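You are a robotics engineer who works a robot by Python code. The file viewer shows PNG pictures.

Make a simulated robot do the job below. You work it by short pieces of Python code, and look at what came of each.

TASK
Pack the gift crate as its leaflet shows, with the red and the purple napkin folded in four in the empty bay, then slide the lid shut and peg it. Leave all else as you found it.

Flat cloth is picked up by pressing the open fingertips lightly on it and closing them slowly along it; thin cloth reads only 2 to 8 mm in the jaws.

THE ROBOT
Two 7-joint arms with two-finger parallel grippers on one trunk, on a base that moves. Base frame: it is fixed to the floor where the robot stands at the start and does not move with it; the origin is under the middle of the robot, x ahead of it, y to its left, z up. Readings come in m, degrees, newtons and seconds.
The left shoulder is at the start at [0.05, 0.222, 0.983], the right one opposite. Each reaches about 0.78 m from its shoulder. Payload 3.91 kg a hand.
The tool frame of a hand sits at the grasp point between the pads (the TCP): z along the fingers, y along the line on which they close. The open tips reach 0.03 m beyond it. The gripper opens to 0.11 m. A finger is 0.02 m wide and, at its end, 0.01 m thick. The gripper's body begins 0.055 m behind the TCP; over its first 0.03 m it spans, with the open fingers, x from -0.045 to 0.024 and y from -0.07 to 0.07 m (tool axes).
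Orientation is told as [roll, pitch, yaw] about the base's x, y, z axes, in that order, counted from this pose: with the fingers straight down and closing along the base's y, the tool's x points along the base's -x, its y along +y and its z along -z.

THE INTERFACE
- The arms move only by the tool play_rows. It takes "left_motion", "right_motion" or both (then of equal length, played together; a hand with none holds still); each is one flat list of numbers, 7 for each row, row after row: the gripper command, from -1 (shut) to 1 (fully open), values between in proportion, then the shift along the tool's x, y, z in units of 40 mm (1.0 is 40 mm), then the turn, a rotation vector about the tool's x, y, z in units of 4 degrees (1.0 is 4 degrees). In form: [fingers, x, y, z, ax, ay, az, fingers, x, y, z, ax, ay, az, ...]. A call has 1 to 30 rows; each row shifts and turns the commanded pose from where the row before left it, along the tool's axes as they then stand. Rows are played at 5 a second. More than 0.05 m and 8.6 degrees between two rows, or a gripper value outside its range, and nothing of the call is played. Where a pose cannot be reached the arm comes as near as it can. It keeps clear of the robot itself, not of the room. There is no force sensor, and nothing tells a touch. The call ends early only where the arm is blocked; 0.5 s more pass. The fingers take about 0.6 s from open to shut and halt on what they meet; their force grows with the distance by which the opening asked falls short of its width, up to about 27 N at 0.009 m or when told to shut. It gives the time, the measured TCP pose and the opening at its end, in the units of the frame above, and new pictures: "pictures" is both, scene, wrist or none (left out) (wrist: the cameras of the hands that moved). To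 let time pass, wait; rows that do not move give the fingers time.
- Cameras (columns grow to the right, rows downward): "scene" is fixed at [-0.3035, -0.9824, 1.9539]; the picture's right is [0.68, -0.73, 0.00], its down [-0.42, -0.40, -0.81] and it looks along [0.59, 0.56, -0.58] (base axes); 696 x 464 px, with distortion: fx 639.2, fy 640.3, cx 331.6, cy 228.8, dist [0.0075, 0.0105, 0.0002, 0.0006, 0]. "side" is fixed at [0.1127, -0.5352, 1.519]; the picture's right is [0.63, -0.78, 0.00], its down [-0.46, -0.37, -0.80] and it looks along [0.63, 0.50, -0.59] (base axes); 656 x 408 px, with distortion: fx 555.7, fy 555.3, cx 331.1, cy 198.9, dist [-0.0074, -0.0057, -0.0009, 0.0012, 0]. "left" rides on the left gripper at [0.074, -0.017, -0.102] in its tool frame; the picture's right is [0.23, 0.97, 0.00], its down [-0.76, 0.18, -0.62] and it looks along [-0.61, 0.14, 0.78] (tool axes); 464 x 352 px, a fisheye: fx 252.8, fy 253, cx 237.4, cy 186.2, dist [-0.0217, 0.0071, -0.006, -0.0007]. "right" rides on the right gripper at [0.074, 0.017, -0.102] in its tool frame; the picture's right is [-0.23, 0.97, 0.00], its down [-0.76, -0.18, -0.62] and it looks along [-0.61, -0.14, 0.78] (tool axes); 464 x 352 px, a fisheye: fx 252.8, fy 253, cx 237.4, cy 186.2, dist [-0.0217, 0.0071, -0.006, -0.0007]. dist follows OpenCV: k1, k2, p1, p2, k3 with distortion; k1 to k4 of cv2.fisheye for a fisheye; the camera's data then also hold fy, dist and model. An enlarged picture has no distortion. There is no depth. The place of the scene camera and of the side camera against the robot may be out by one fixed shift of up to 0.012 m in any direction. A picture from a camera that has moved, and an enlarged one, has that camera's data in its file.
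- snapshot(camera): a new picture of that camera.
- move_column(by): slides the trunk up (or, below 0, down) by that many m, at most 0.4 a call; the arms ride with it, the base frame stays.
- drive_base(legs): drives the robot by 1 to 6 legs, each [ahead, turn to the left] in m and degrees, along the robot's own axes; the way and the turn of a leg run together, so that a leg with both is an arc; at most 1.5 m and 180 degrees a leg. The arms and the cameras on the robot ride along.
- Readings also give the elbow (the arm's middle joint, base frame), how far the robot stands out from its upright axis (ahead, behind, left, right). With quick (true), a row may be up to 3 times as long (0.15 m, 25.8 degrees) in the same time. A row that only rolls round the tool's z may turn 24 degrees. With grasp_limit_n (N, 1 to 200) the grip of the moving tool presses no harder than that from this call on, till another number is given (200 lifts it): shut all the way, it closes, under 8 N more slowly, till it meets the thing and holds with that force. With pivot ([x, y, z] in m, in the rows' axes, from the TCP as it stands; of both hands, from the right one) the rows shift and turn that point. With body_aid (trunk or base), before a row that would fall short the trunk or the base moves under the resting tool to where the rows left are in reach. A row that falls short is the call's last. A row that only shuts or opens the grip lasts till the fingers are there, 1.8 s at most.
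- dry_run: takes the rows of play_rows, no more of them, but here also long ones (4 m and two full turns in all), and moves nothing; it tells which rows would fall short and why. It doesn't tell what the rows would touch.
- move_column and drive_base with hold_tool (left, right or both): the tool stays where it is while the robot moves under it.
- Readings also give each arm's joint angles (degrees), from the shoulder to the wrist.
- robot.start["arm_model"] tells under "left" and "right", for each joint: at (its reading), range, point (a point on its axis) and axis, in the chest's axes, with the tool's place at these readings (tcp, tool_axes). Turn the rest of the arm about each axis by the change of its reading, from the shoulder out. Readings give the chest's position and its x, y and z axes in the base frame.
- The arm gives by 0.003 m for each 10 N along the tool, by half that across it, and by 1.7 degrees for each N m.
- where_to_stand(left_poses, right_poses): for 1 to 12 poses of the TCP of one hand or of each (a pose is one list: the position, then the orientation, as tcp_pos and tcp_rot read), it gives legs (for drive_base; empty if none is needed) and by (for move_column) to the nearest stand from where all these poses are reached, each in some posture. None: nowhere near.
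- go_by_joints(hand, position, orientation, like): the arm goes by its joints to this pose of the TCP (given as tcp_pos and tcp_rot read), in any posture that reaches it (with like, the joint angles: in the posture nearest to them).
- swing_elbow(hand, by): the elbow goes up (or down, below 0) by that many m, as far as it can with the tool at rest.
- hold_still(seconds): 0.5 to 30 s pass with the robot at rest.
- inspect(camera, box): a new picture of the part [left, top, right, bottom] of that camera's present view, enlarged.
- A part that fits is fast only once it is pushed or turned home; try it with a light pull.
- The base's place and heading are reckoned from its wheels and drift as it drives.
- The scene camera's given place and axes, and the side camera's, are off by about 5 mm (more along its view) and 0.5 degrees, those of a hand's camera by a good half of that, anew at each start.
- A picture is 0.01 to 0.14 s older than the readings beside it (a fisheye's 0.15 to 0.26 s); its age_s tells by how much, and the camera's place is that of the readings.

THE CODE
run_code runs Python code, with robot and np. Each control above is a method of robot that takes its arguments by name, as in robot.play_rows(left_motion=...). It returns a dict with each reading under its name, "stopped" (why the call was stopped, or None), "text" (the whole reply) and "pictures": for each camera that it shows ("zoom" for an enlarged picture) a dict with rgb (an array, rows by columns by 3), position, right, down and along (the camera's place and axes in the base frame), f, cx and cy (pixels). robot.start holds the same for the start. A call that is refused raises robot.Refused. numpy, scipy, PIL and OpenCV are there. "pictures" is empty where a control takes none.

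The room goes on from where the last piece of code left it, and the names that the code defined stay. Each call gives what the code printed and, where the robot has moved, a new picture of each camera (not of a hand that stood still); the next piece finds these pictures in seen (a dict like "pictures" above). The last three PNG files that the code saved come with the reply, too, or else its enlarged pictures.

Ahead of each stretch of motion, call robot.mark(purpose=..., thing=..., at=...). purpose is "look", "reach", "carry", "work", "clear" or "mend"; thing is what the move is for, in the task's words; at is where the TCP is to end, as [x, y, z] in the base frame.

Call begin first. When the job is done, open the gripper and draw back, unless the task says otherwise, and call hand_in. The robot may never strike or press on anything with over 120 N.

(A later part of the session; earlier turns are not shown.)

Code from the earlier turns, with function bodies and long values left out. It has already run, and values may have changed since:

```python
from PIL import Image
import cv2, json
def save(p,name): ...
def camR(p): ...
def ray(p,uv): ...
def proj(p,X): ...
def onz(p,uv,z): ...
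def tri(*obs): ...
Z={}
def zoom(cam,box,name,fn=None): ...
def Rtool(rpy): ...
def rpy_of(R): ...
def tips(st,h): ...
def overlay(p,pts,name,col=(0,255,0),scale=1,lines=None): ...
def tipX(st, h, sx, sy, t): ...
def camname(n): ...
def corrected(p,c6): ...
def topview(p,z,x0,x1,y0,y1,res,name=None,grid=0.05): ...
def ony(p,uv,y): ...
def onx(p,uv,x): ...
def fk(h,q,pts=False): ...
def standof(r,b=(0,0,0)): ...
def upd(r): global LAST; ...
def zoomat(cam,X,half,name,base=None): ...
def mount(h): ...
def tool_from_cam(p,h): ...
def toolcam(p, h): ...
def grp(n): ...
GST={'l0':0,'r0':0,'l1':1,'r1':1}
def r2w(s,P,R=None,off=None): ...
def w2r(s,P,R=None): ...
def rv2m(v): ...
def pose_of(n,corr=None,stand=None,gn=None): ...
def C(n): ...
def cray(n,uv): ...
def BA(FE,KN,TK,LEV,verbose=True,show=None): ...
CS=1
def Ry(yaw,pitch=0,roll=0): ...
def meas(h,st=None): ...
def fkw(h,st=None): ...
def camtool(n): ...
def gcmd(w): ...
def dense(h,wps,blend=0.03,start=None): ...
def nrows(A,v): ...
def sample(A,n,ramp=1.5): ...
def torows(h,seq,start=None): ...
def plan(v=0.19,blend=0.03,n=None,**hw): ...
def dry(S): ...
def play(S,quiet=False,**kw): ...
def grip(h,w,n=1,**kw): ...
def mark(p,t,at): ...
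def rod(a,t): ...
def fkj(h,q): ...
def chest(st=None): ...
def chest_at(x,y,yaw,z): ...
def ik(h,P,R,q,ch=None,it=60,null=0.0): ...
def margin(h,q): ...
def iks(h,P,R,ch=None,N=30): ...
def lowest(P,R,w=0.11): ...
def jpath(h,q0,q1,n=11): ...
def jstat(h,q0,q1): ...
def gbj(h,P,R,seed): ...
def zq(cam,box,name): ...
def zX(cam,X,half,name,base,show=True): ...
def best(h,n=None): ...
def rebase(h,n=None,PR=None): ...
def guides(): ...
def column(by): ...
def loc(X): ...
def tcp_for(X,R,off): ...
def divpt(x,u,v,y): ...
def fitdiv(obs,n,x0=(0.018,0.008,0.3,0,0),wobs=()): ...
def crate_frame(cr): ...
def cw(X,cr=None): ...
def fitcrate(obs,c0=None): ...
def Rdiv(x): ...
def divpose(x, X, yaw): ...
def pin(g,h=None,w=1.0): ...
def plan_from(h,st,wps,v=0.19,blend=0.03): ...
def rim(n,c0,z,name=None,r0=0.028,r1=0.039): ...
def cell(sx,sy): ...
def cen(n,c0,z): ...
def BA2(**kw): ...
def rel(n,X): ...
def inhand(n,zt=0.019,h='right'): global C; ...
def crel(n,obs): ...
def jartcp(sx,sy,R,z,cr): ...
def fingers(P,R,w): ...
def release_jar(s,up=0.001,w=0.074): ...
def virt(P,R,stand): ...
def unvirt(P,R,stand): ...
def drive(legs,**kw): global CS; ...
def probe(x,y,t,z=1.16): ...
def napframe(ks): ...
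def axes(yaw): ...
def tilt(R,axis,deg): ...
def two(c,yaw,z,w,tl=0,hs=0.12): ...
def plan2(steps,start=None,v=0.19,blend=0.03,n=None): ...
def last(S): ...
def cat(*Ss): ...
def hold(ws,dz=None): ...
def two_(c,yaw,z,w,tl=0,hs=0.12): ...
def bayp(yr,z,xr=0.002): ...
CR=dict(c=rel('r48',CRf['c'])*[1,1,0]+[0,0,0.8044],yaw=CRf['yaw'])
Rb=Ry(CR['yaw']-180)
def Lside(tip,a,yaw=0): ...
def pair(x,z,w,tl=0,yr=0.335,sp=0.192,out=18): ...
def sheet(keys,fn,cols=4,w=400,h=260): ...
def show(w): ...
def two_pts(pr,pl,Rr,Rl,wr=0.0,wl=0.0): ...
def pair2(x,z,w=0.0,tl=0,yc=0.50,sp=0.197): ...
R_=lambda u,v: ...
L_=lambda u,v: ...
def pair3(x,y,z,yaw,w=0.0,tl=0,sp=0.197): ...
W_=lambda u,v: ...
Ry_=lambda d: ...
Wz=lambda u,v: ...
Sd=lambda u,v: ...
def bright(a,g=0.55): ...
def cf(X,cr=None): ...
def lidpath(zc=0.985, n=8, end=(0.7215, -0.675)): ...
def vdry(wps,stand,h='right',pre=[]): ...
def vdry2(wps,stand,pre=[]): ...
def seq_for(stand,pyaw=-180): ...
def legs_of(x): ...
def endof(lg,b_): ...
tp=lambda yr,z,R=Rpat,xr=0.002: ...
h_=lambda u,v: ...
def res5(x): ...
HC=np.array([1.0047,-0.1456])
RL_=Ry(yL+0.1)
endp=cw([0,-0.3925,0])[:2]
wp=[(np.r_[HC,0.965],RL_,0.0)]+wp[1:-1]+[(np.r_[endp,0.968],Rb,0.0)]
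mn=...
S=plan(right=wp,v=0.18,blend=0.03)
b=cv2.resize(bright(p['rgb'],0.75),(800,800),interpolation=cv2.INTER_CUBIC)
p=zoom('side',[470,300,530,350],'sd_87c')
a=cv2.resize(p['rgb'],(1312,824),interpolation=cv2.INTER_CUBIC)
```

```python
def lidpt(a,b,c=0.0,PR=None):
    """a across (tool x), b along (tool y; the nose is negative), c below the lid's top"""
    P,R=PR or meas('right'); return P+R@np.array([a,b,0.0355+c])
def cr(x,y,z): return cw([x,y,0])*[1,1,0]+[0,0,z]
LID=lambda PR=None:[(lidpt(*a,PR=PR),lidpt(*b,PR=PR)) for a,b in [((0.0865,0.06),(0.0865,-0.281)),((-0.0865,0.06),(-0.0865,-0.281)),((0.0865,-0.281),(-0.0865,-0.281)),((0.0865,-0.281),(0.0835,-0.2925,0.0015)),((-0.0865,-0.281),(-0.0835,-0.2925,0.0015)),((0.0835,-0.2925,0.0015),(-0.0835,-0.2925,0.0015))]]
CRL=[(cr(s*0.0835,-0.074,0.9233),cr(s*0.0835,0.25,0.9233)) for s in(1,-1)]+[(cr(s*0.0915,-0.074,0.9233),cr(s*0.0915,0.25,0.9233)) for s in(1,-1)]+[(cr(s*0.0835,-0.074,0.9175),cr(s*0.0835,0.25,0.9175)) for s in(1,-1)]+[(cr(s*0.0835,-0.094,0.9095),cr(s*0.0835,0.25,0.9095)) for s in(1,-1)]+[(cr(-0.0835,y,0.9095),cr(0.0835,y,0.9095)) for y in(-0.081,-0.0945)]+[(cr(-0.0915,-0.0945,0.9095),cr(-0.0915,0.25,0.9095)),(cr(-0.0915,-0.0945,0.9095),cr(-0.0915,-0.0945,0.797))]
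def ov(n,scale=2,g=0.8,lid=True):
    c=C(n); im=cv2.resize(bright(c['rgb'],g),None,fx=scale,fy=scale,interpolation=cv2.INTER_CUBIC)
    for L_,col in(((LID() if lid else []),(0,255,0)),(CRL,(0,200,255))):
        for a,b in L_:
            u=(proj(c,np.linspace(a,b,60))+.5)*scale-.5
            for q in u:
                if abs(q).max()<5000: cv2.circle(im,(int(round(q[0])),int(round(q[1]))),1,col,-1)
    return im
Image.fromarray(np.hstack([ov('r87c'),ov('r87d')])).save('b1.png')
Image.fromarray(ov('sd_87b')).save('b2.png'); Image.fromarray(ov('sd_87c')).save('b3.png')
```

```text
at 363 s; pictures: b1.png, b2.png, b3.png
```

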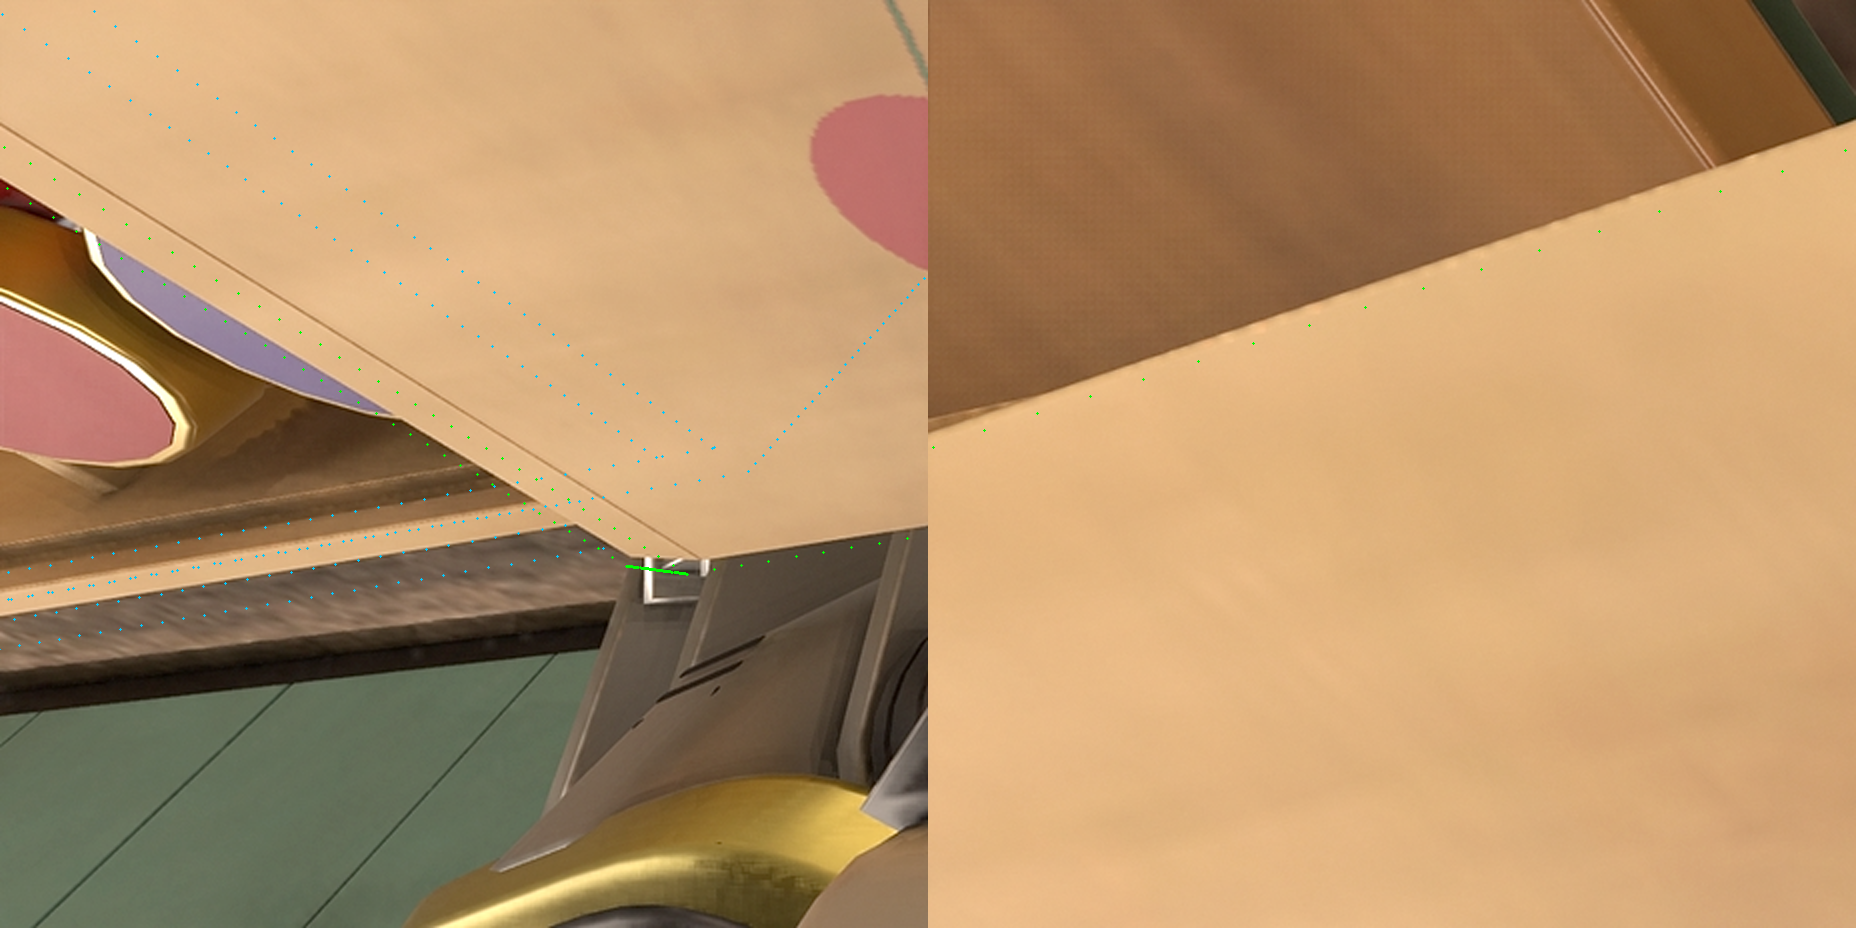

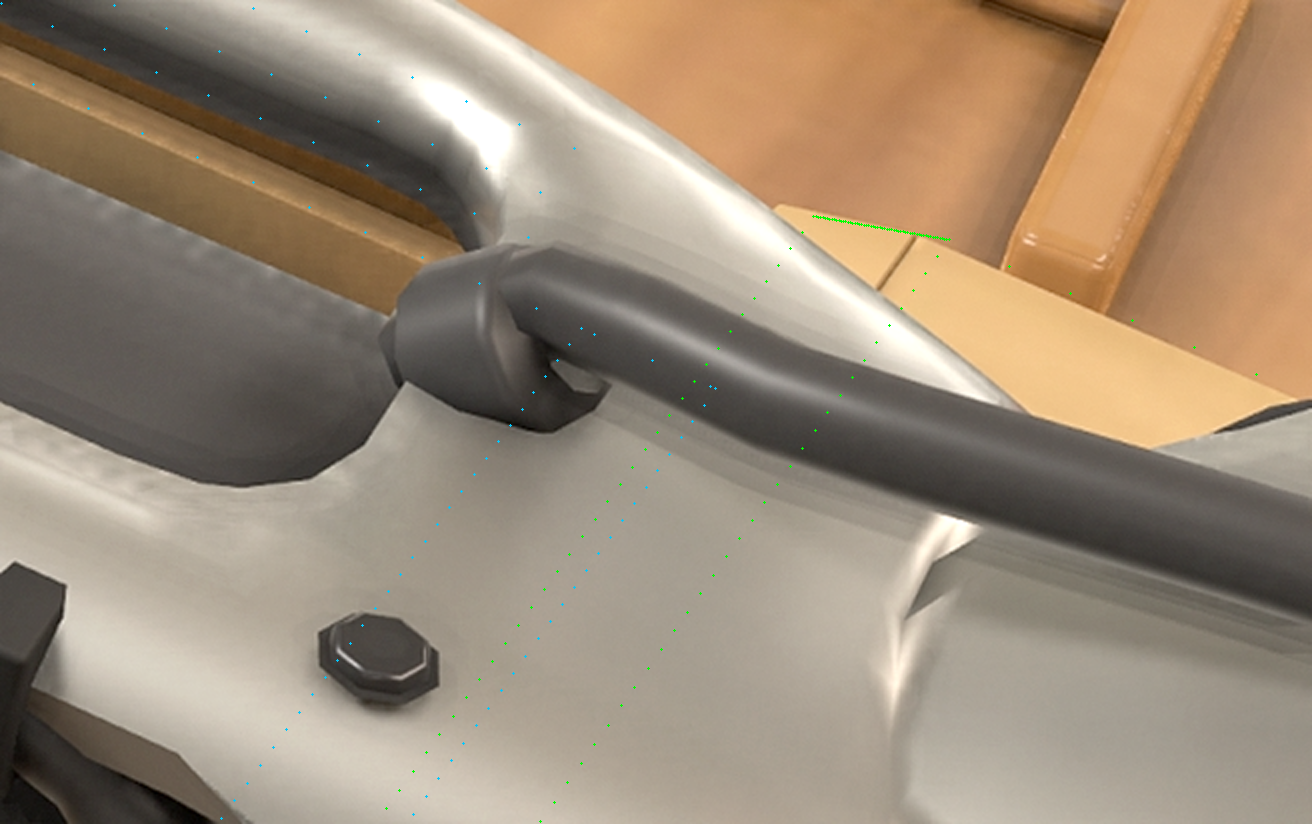

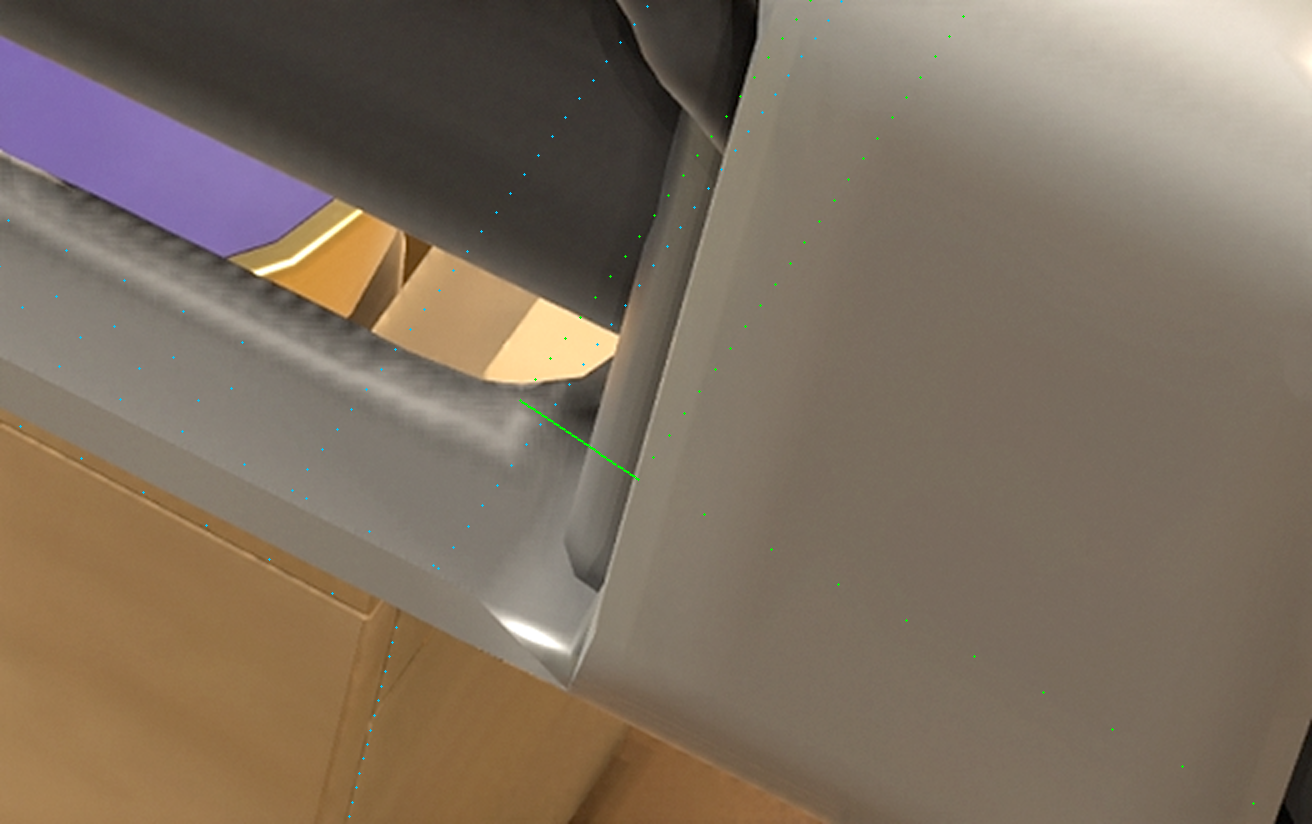

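```python
Rl_=Ry(CR['yaw']-180+0.2)
def lidcmd(ynose,z,dx=0.003): return cr(dx,ynose-0.2925,z)
print(cf(lidpt(0,-0.2925)),cf(meas('right')[0]))
mark('work','lid',lidcmd(0.255,0.952))
S=plan(right=[(lidcmd(-0.090,0.964),Rl_,0.0),(lidcmd(-0.0895,0.952),Rl_,0.0)],v=0.05,blend=0.005)
r=play(S,pictures='wrist'); Z['r88']=robot.snapshot(camera='right')['pictures']['right'];GST['r88']=CS
print(cf(lidpt(0,-0.2925)),cf(meas('right')[0]))
p=zoom('right',[0,195,60,270],'r88c'); GST['r88c']=CS
p=zoom('side',[500,250,560,300],'sd_88b'); p=zoom('side',[465,300,525,350],'sd_88c')
Image.fromarray(ov('r88c')).save('b1.png');Image.fromarray(ov('sd_88b')).save('b2.png'); Image.fromarray(ov('sd_88c')).save('b3.png')
```

```text
[-0.0014 -0.0984  0.9364] [-0.0029 -0.391   0.9709]
right at [ 0.7235 -0.6726  0.9498] [  -0.2    0.3 -179.8] err mm [-1.2  0.5 -2.2] deg [ 0.2 -0.3 -0.4] w 0.0154 q [91.8, 109.7, -95.3, 64.8, -88.8, 86.4, -28.4] elbow [0.5073, -0.5196, 1.1591] chest z 1.1615 t 363.7
[ 0.0029 -0.0889  0.9153] [ 0.0018 -0.3815  0.9498]
at 364 s; pictures: scene, right, side, b1.png, b2.png, b3.png
```

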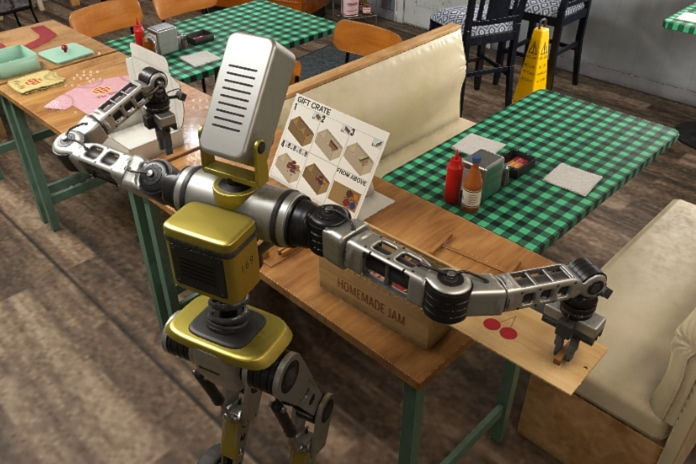

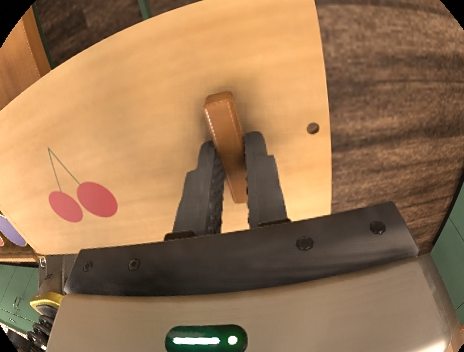

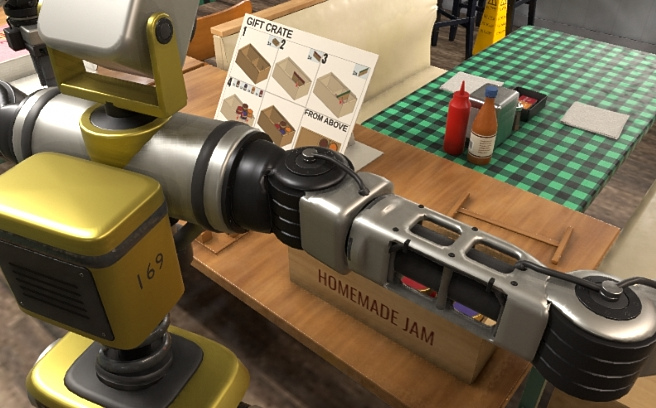

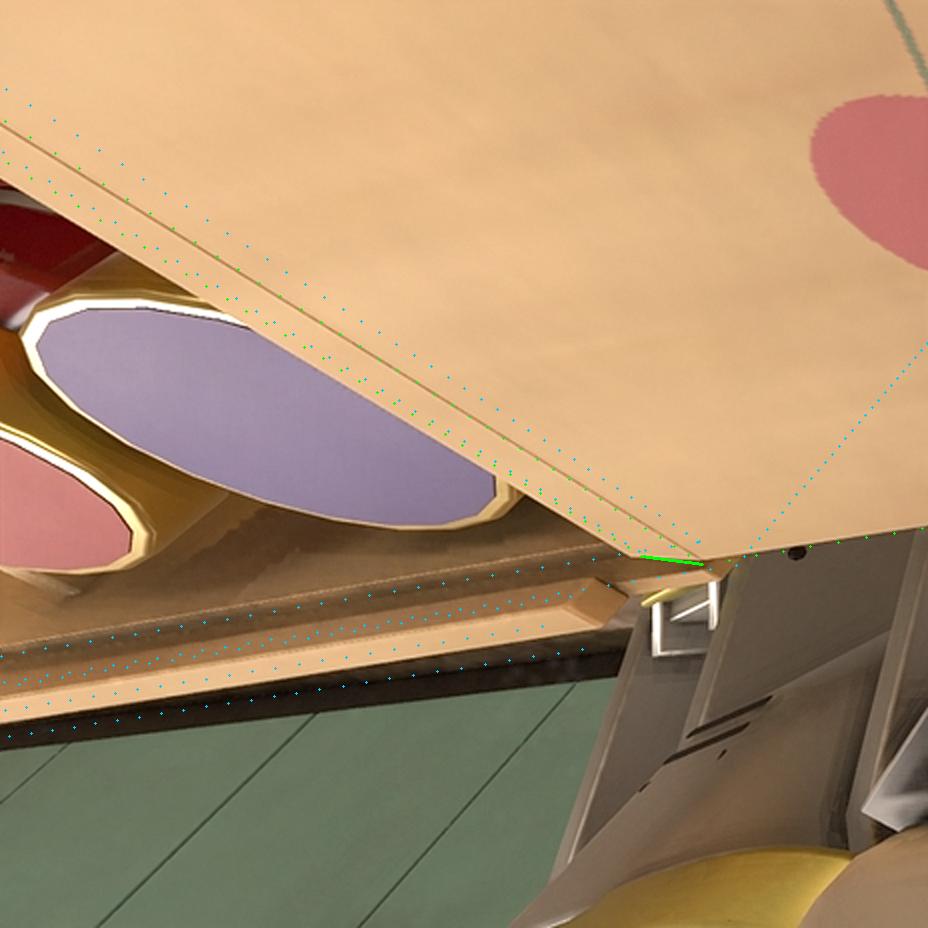

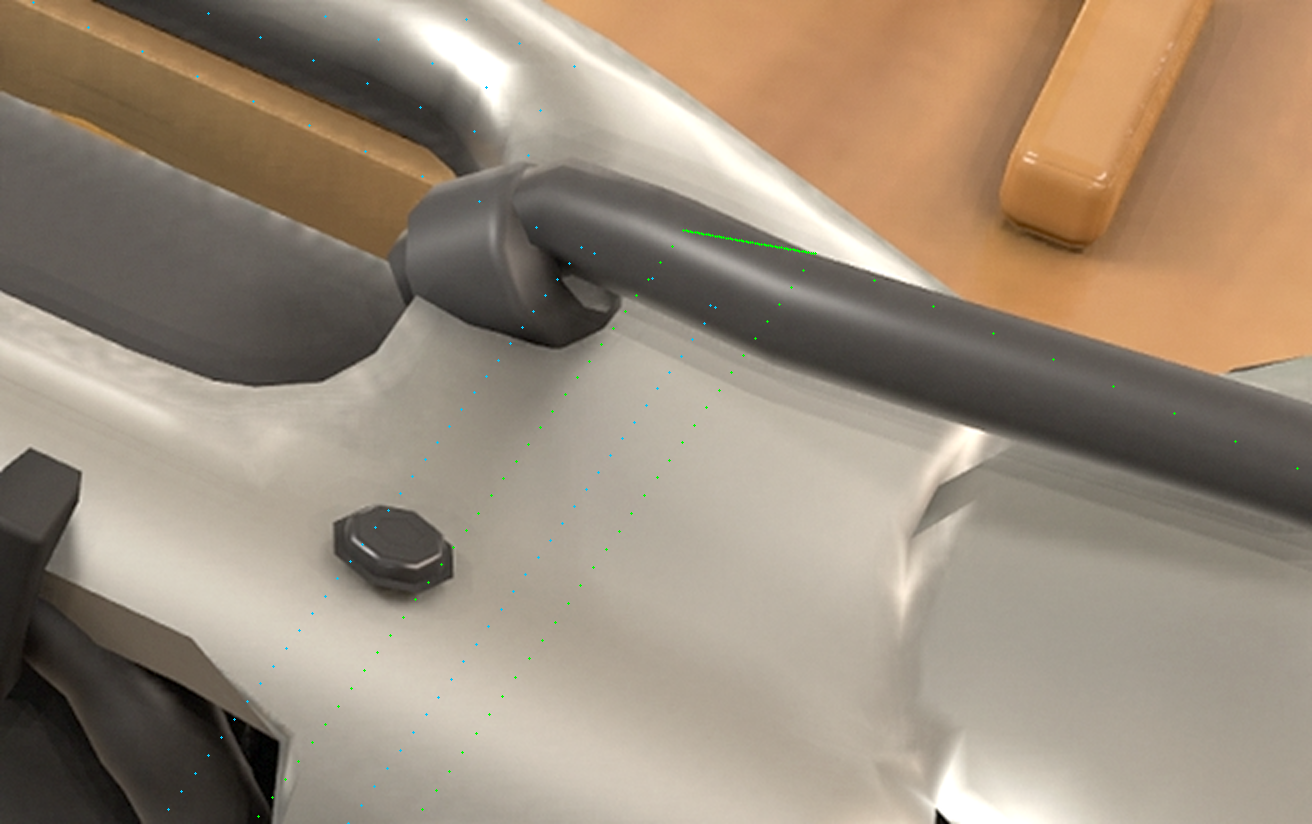

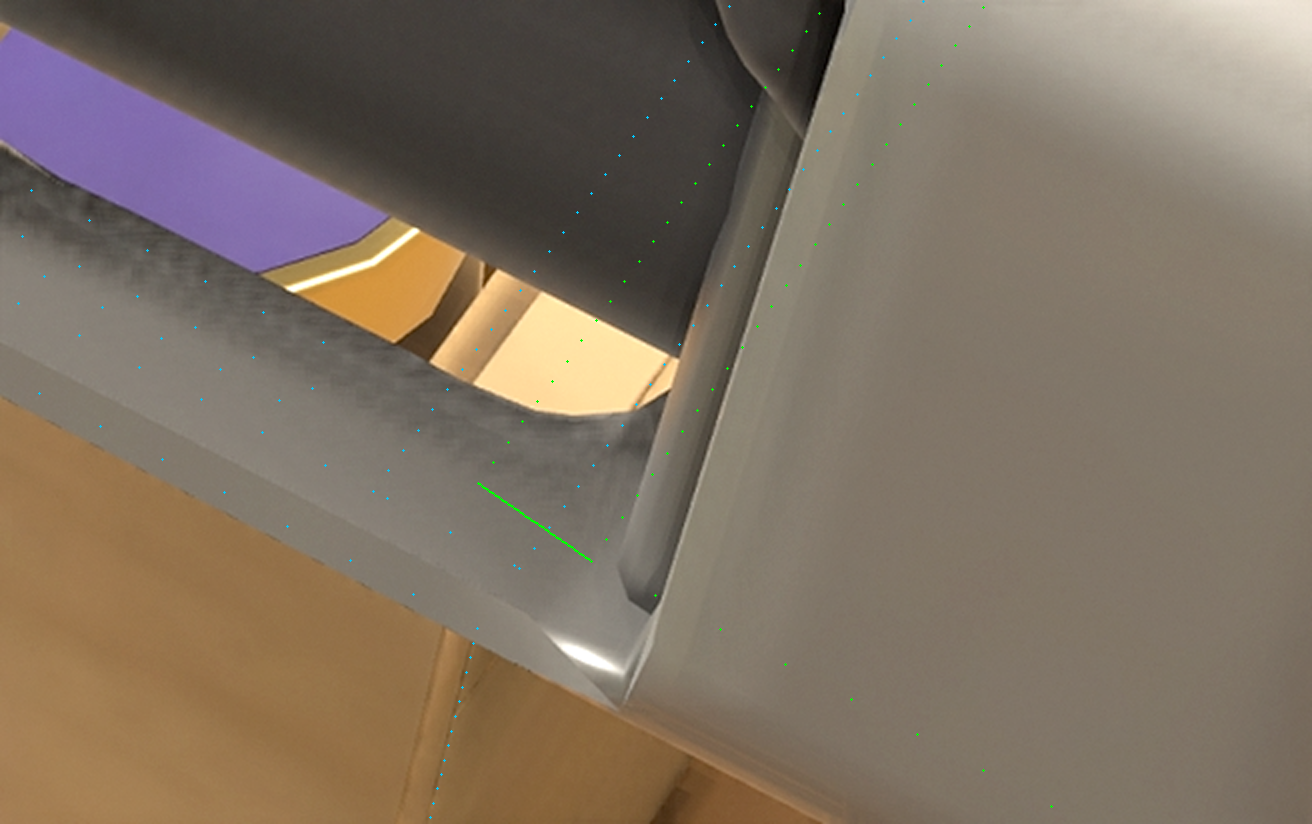

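```python
S={'right':[(lidcmd(-0.088,0.9495),Rl_,0.0),(lidcmd(-0.086,0.948),Rl_,0.0)]}
r=play(S,pictures='none'); Z['r89']=robot.snapshot(camera='right')['pictures']['right'];GST['r89']=CS
print(cf(lidpt(0,-0.2925)),cf(meas('right')[0]))
p=zoom('side',[465,300,525,350],'sd_89c')
p=zoom('right',[0,195,60,270],'r89c'); GST['r89c']=CS
p=zoom('right',[15,230,55,270],'r89d'); GST['r89d']=CS
Image.fromarray(ov('r89c')).save('b1.png');Image.fromarray(cv2.resize(bright(p['rgb'],0.8),None,fx=2,fy=2,interpolation=cv2.INTER_CUBIC)).save('b2.png'); Image.fromarray(ov('sd_89c')).save('b3.png')
```

```text
right at [ 0.7235 -0.6689  0.9473] [  -0.4    0.1 -179.6] err mm [-1.1  0.7 -0.7] deg [ 0.4 -0.1 -0.2] w 0.0154 q [91.7, 109.8, -96.0, 65.6, -88.3, 85.9, -27.9] elbow [0.5024, -0.5181, 1.1586] chest z 1.1615 t 364.6
[ 0.0018 -0.085   0.9138] [ 0.0019 -0.3778  0.9473]
at 365 s; pictures: scene, right, side, b1.png, b2.png, b3.png
```

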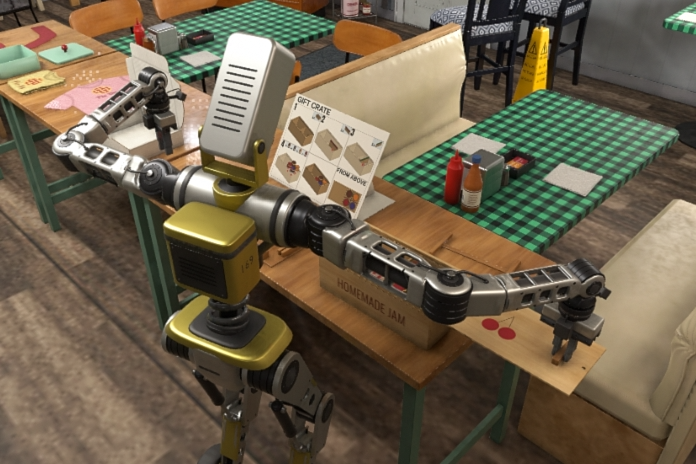

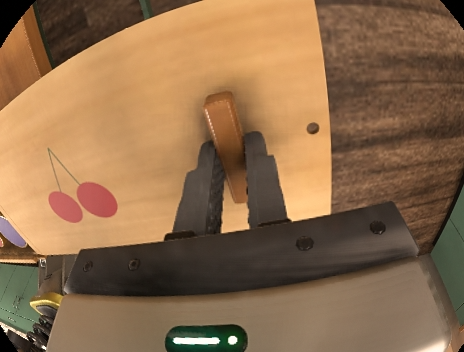

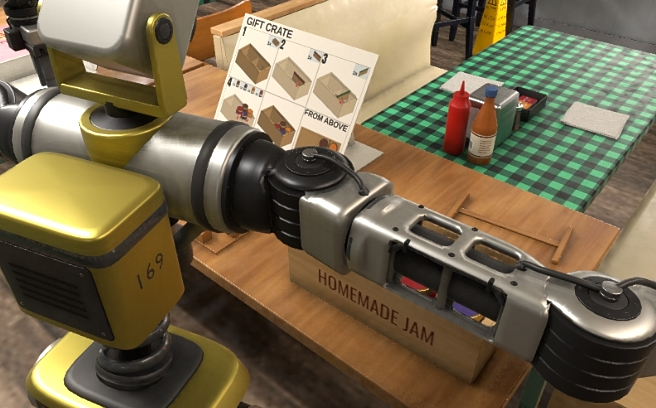

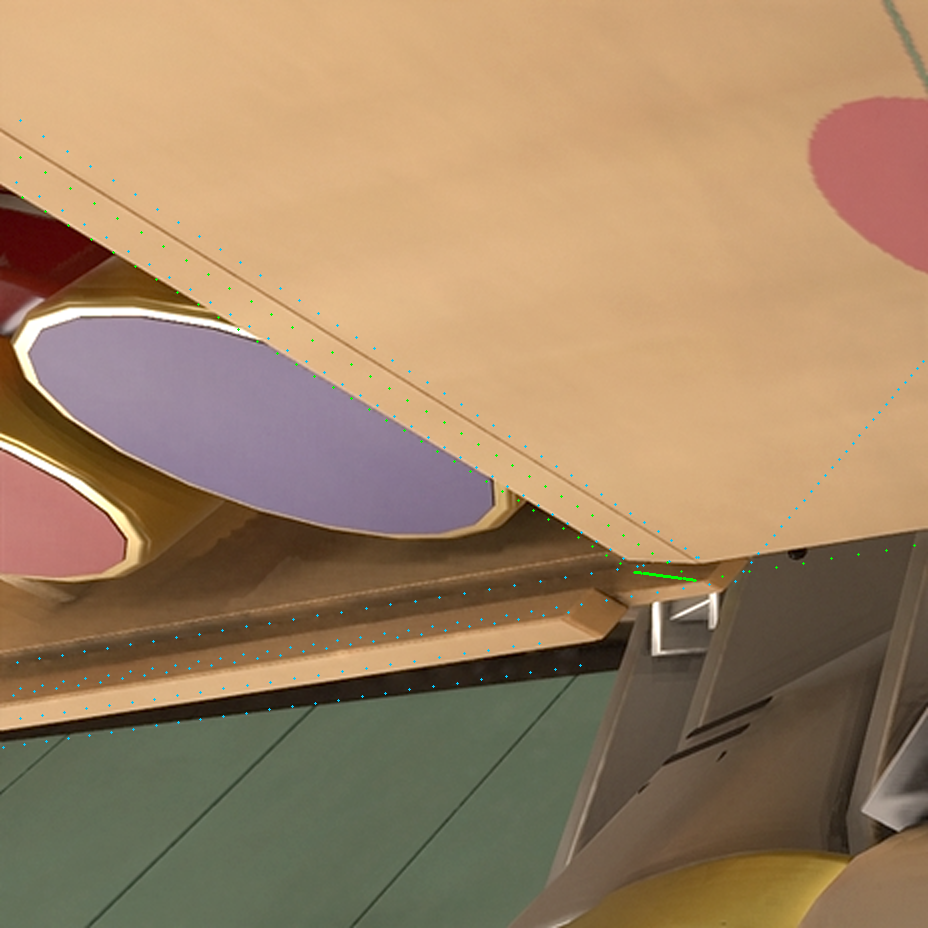

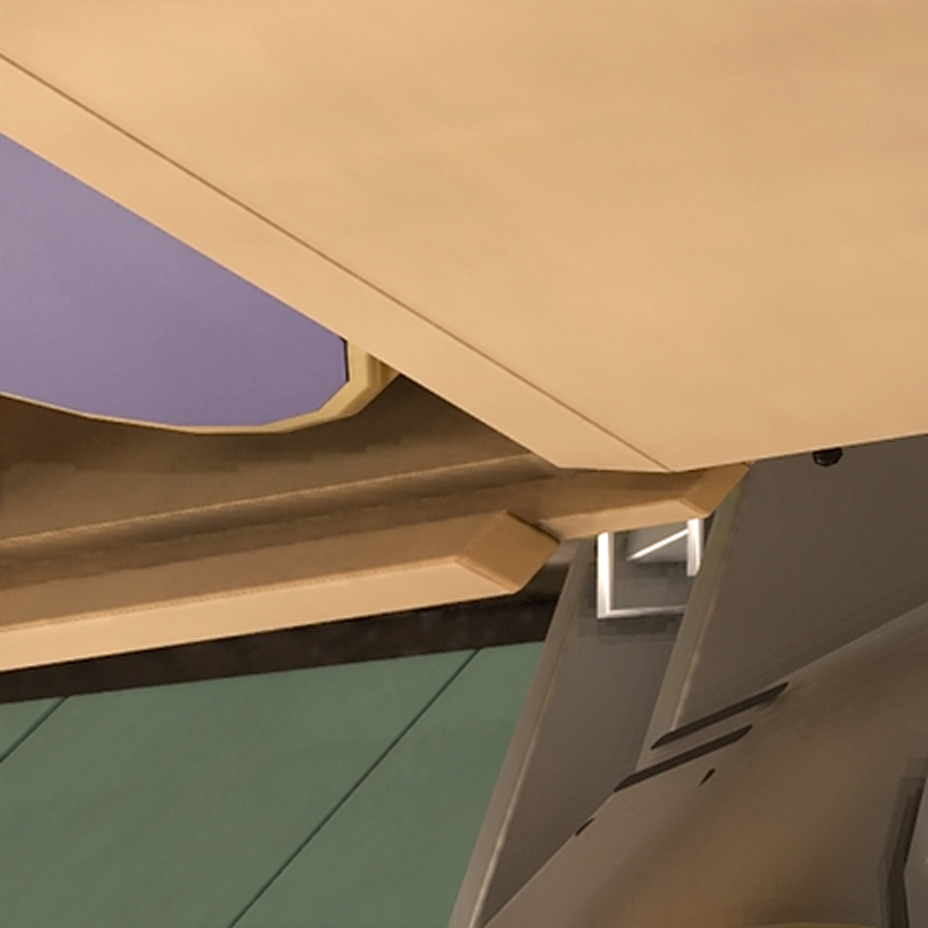

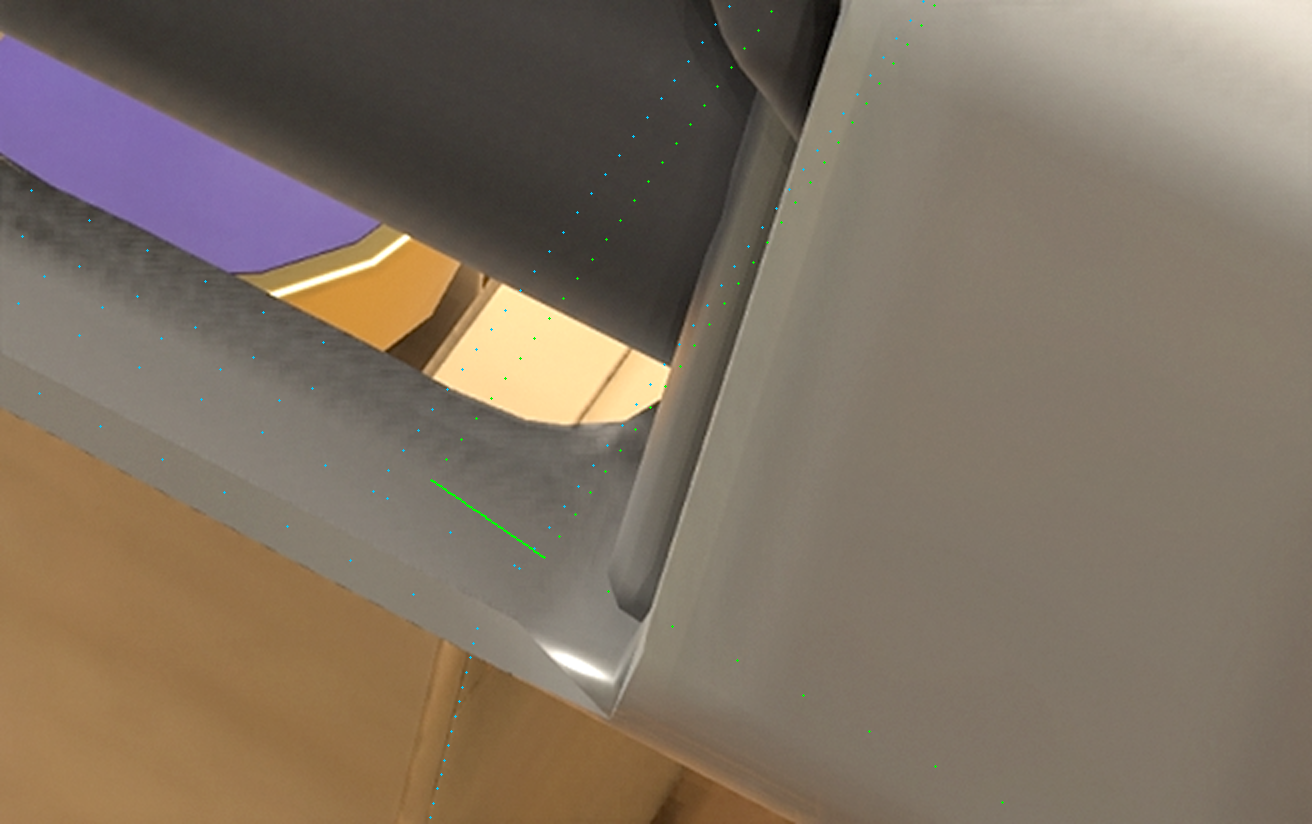

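```python
S=plan(right=[(lidcmd(-0.045,0.9485),Rl_,0.0)],v=0.05)
r=play(S,pictures='none'); Z['r90']=robot.snapshot(camera='right')['pictures']['right'];GST['r90']=CS
print(cf(lidpt(0,-0.2925)),cf(meas('right')[0]))
p=zoom('side',[430,235,570,385],'sd_90')
p=zoom('right',[0,195,70,270],'r90c'); GST['r90c']=CS
p=zoom('right',[0,60,130,240],'r90b'); GST['r90b']=CS
Image.fromarray(np.hstack([ov('r90c'),ov('r90b')])).save('b1.png'); Image.fromarray(ov('sd_90')).save('b3.png')
```

```text
right at [ 0.724  -0.6285  0.9456] [  -0.3    0.  -179.5] err mm [-0.3  0.1 -2.9] deg [ 0.3  0.  -0.1] w 0.0154 q [94.4, 113.9, -97.4, 78.6, -90.8, 86.3, -18.9] elbow [0.4848, -0.5172, 1.1576] chest z 1.1654 t 366.2
[ 0.002  -0.0447  0.9116] [ 0.0027 -0.3374  0.9456]
at 366 s; pictures: scene, right, side, r90b.png, b1.png, b3.png
```

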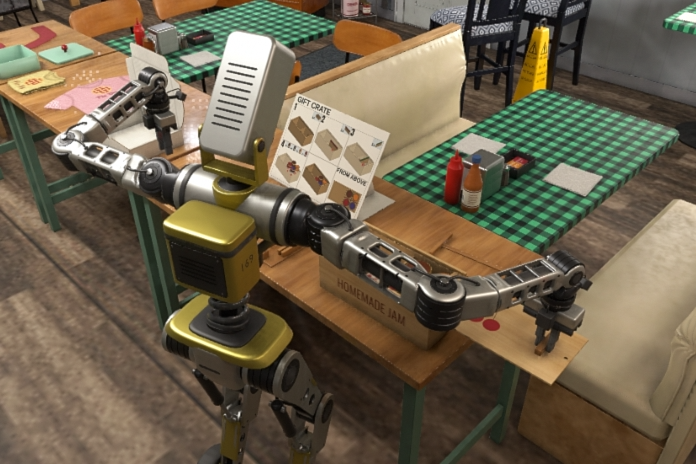

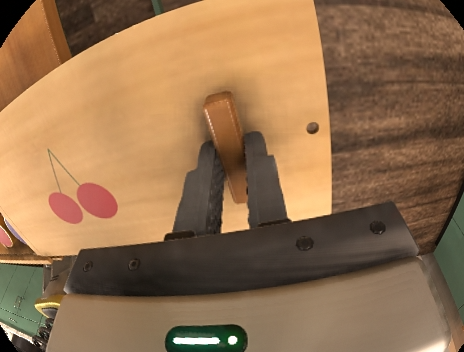

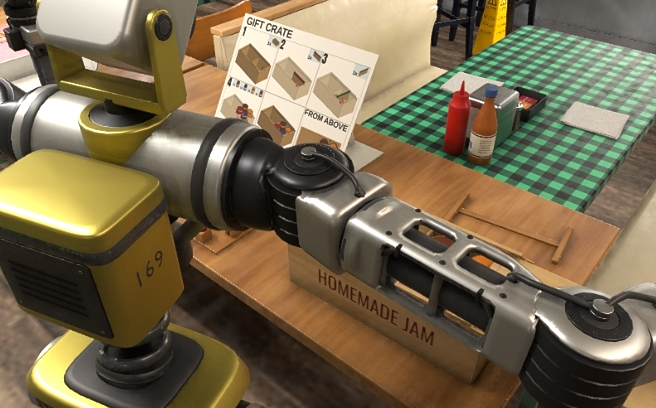

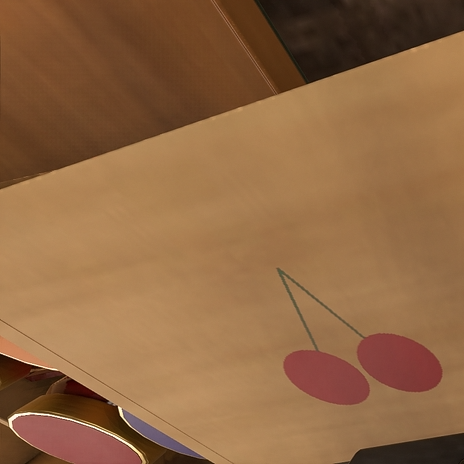

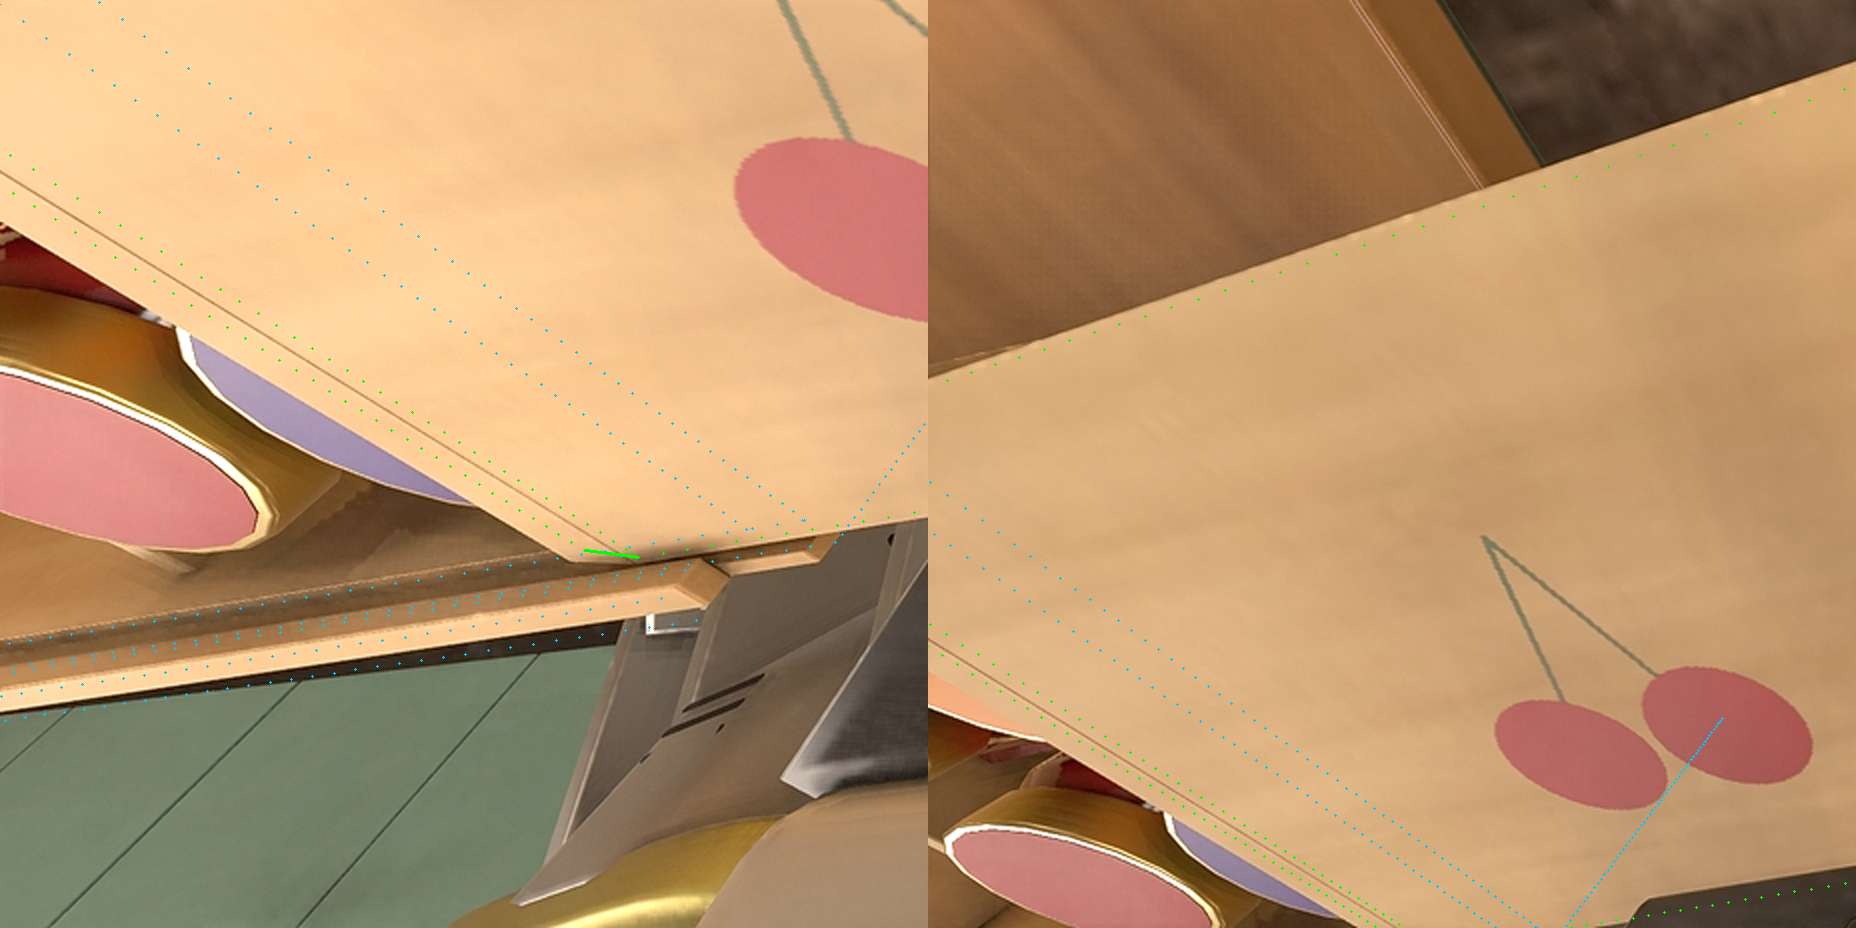

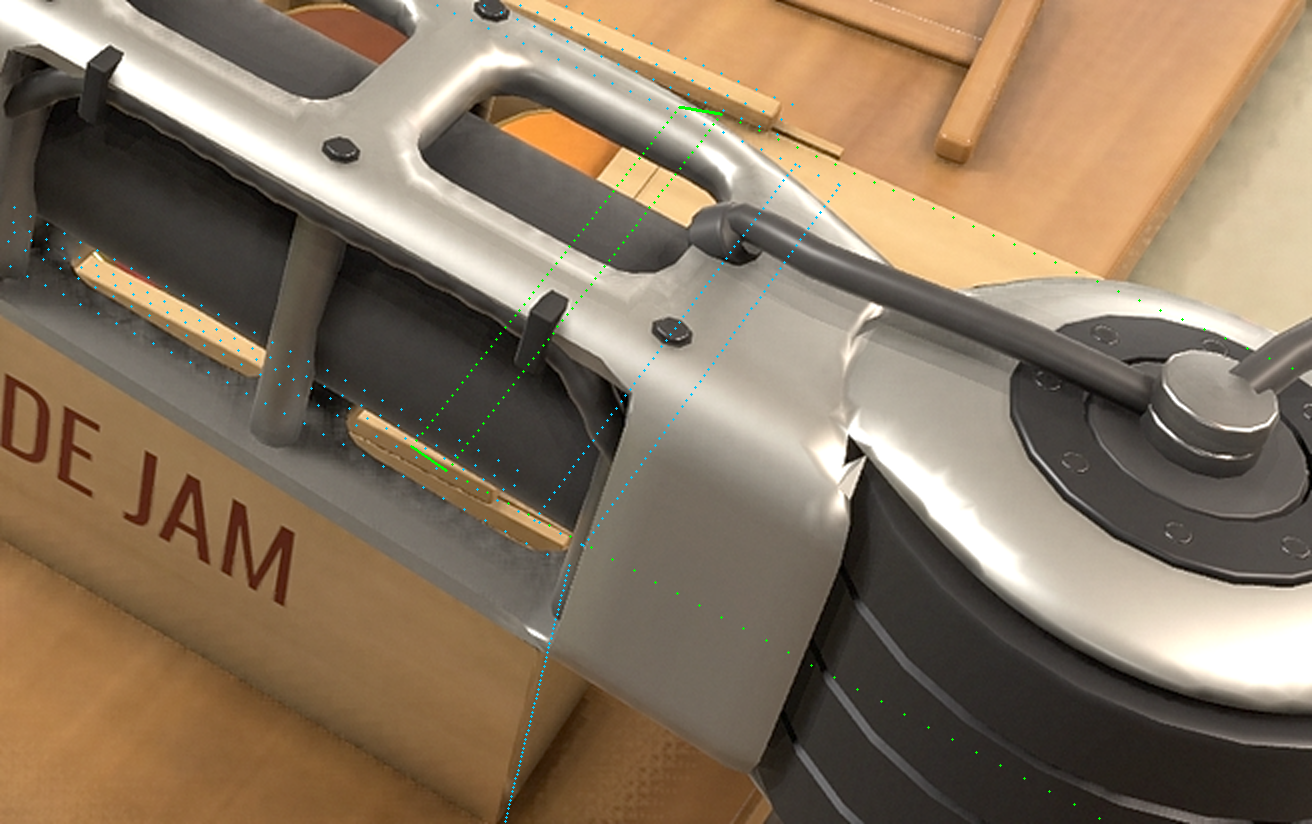

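```python
hc=lambda y,z,dx=0.003:cr(dx,y,z)
S=plan(right=[(hc(-0.21,0.950),Rl_,0.0),(hc(-0.195,0.950),Rl_,0.021),(hc(-0.17,0.953),Rl_,0.022),(hc(-0.047,0.953),Rl_,0.022)],v=0.085,blend=0.004)
r=dry(S)
if 'every row' in r['text']:
    r=play(S,pictures='none'); Z['r91']=robot.snapshot(camera='right')['pictures']['right'];GST['r91']=CS
    print(cf(meas('right')[0]))
    p=zoom('right',[250,20,400,230],'r91a'); GST['r91a']=CS
    p=zoom('side',[270,160,570,400],'sd_91')
    Image.fromarray(ov('r91a',lid=False)).save('b1.png'); Image.fromarray(ov('sd_91',lid=False)).save('b3.png')
```

```text
rows 19 | every row is in reach
right at [ 0.7223 -0.3376  0.9514] [   0.     0.4 -179.6] err mm [-0.5  0.5 -1.6] deg [ 0.  -0.4 -0.2] w 0.022 q [92.6, 106.4, -97.1, 132.1, -93.8, 86.7, 42.3] elbow [0.5271, -0.5151, 1.1593] chest z 1.1638 t 370.4
[ 0.0025 -0.0465  0.9514]
at 370 s; pictures: scene, right, side, sd_91.png, b1.png, b3.png
```

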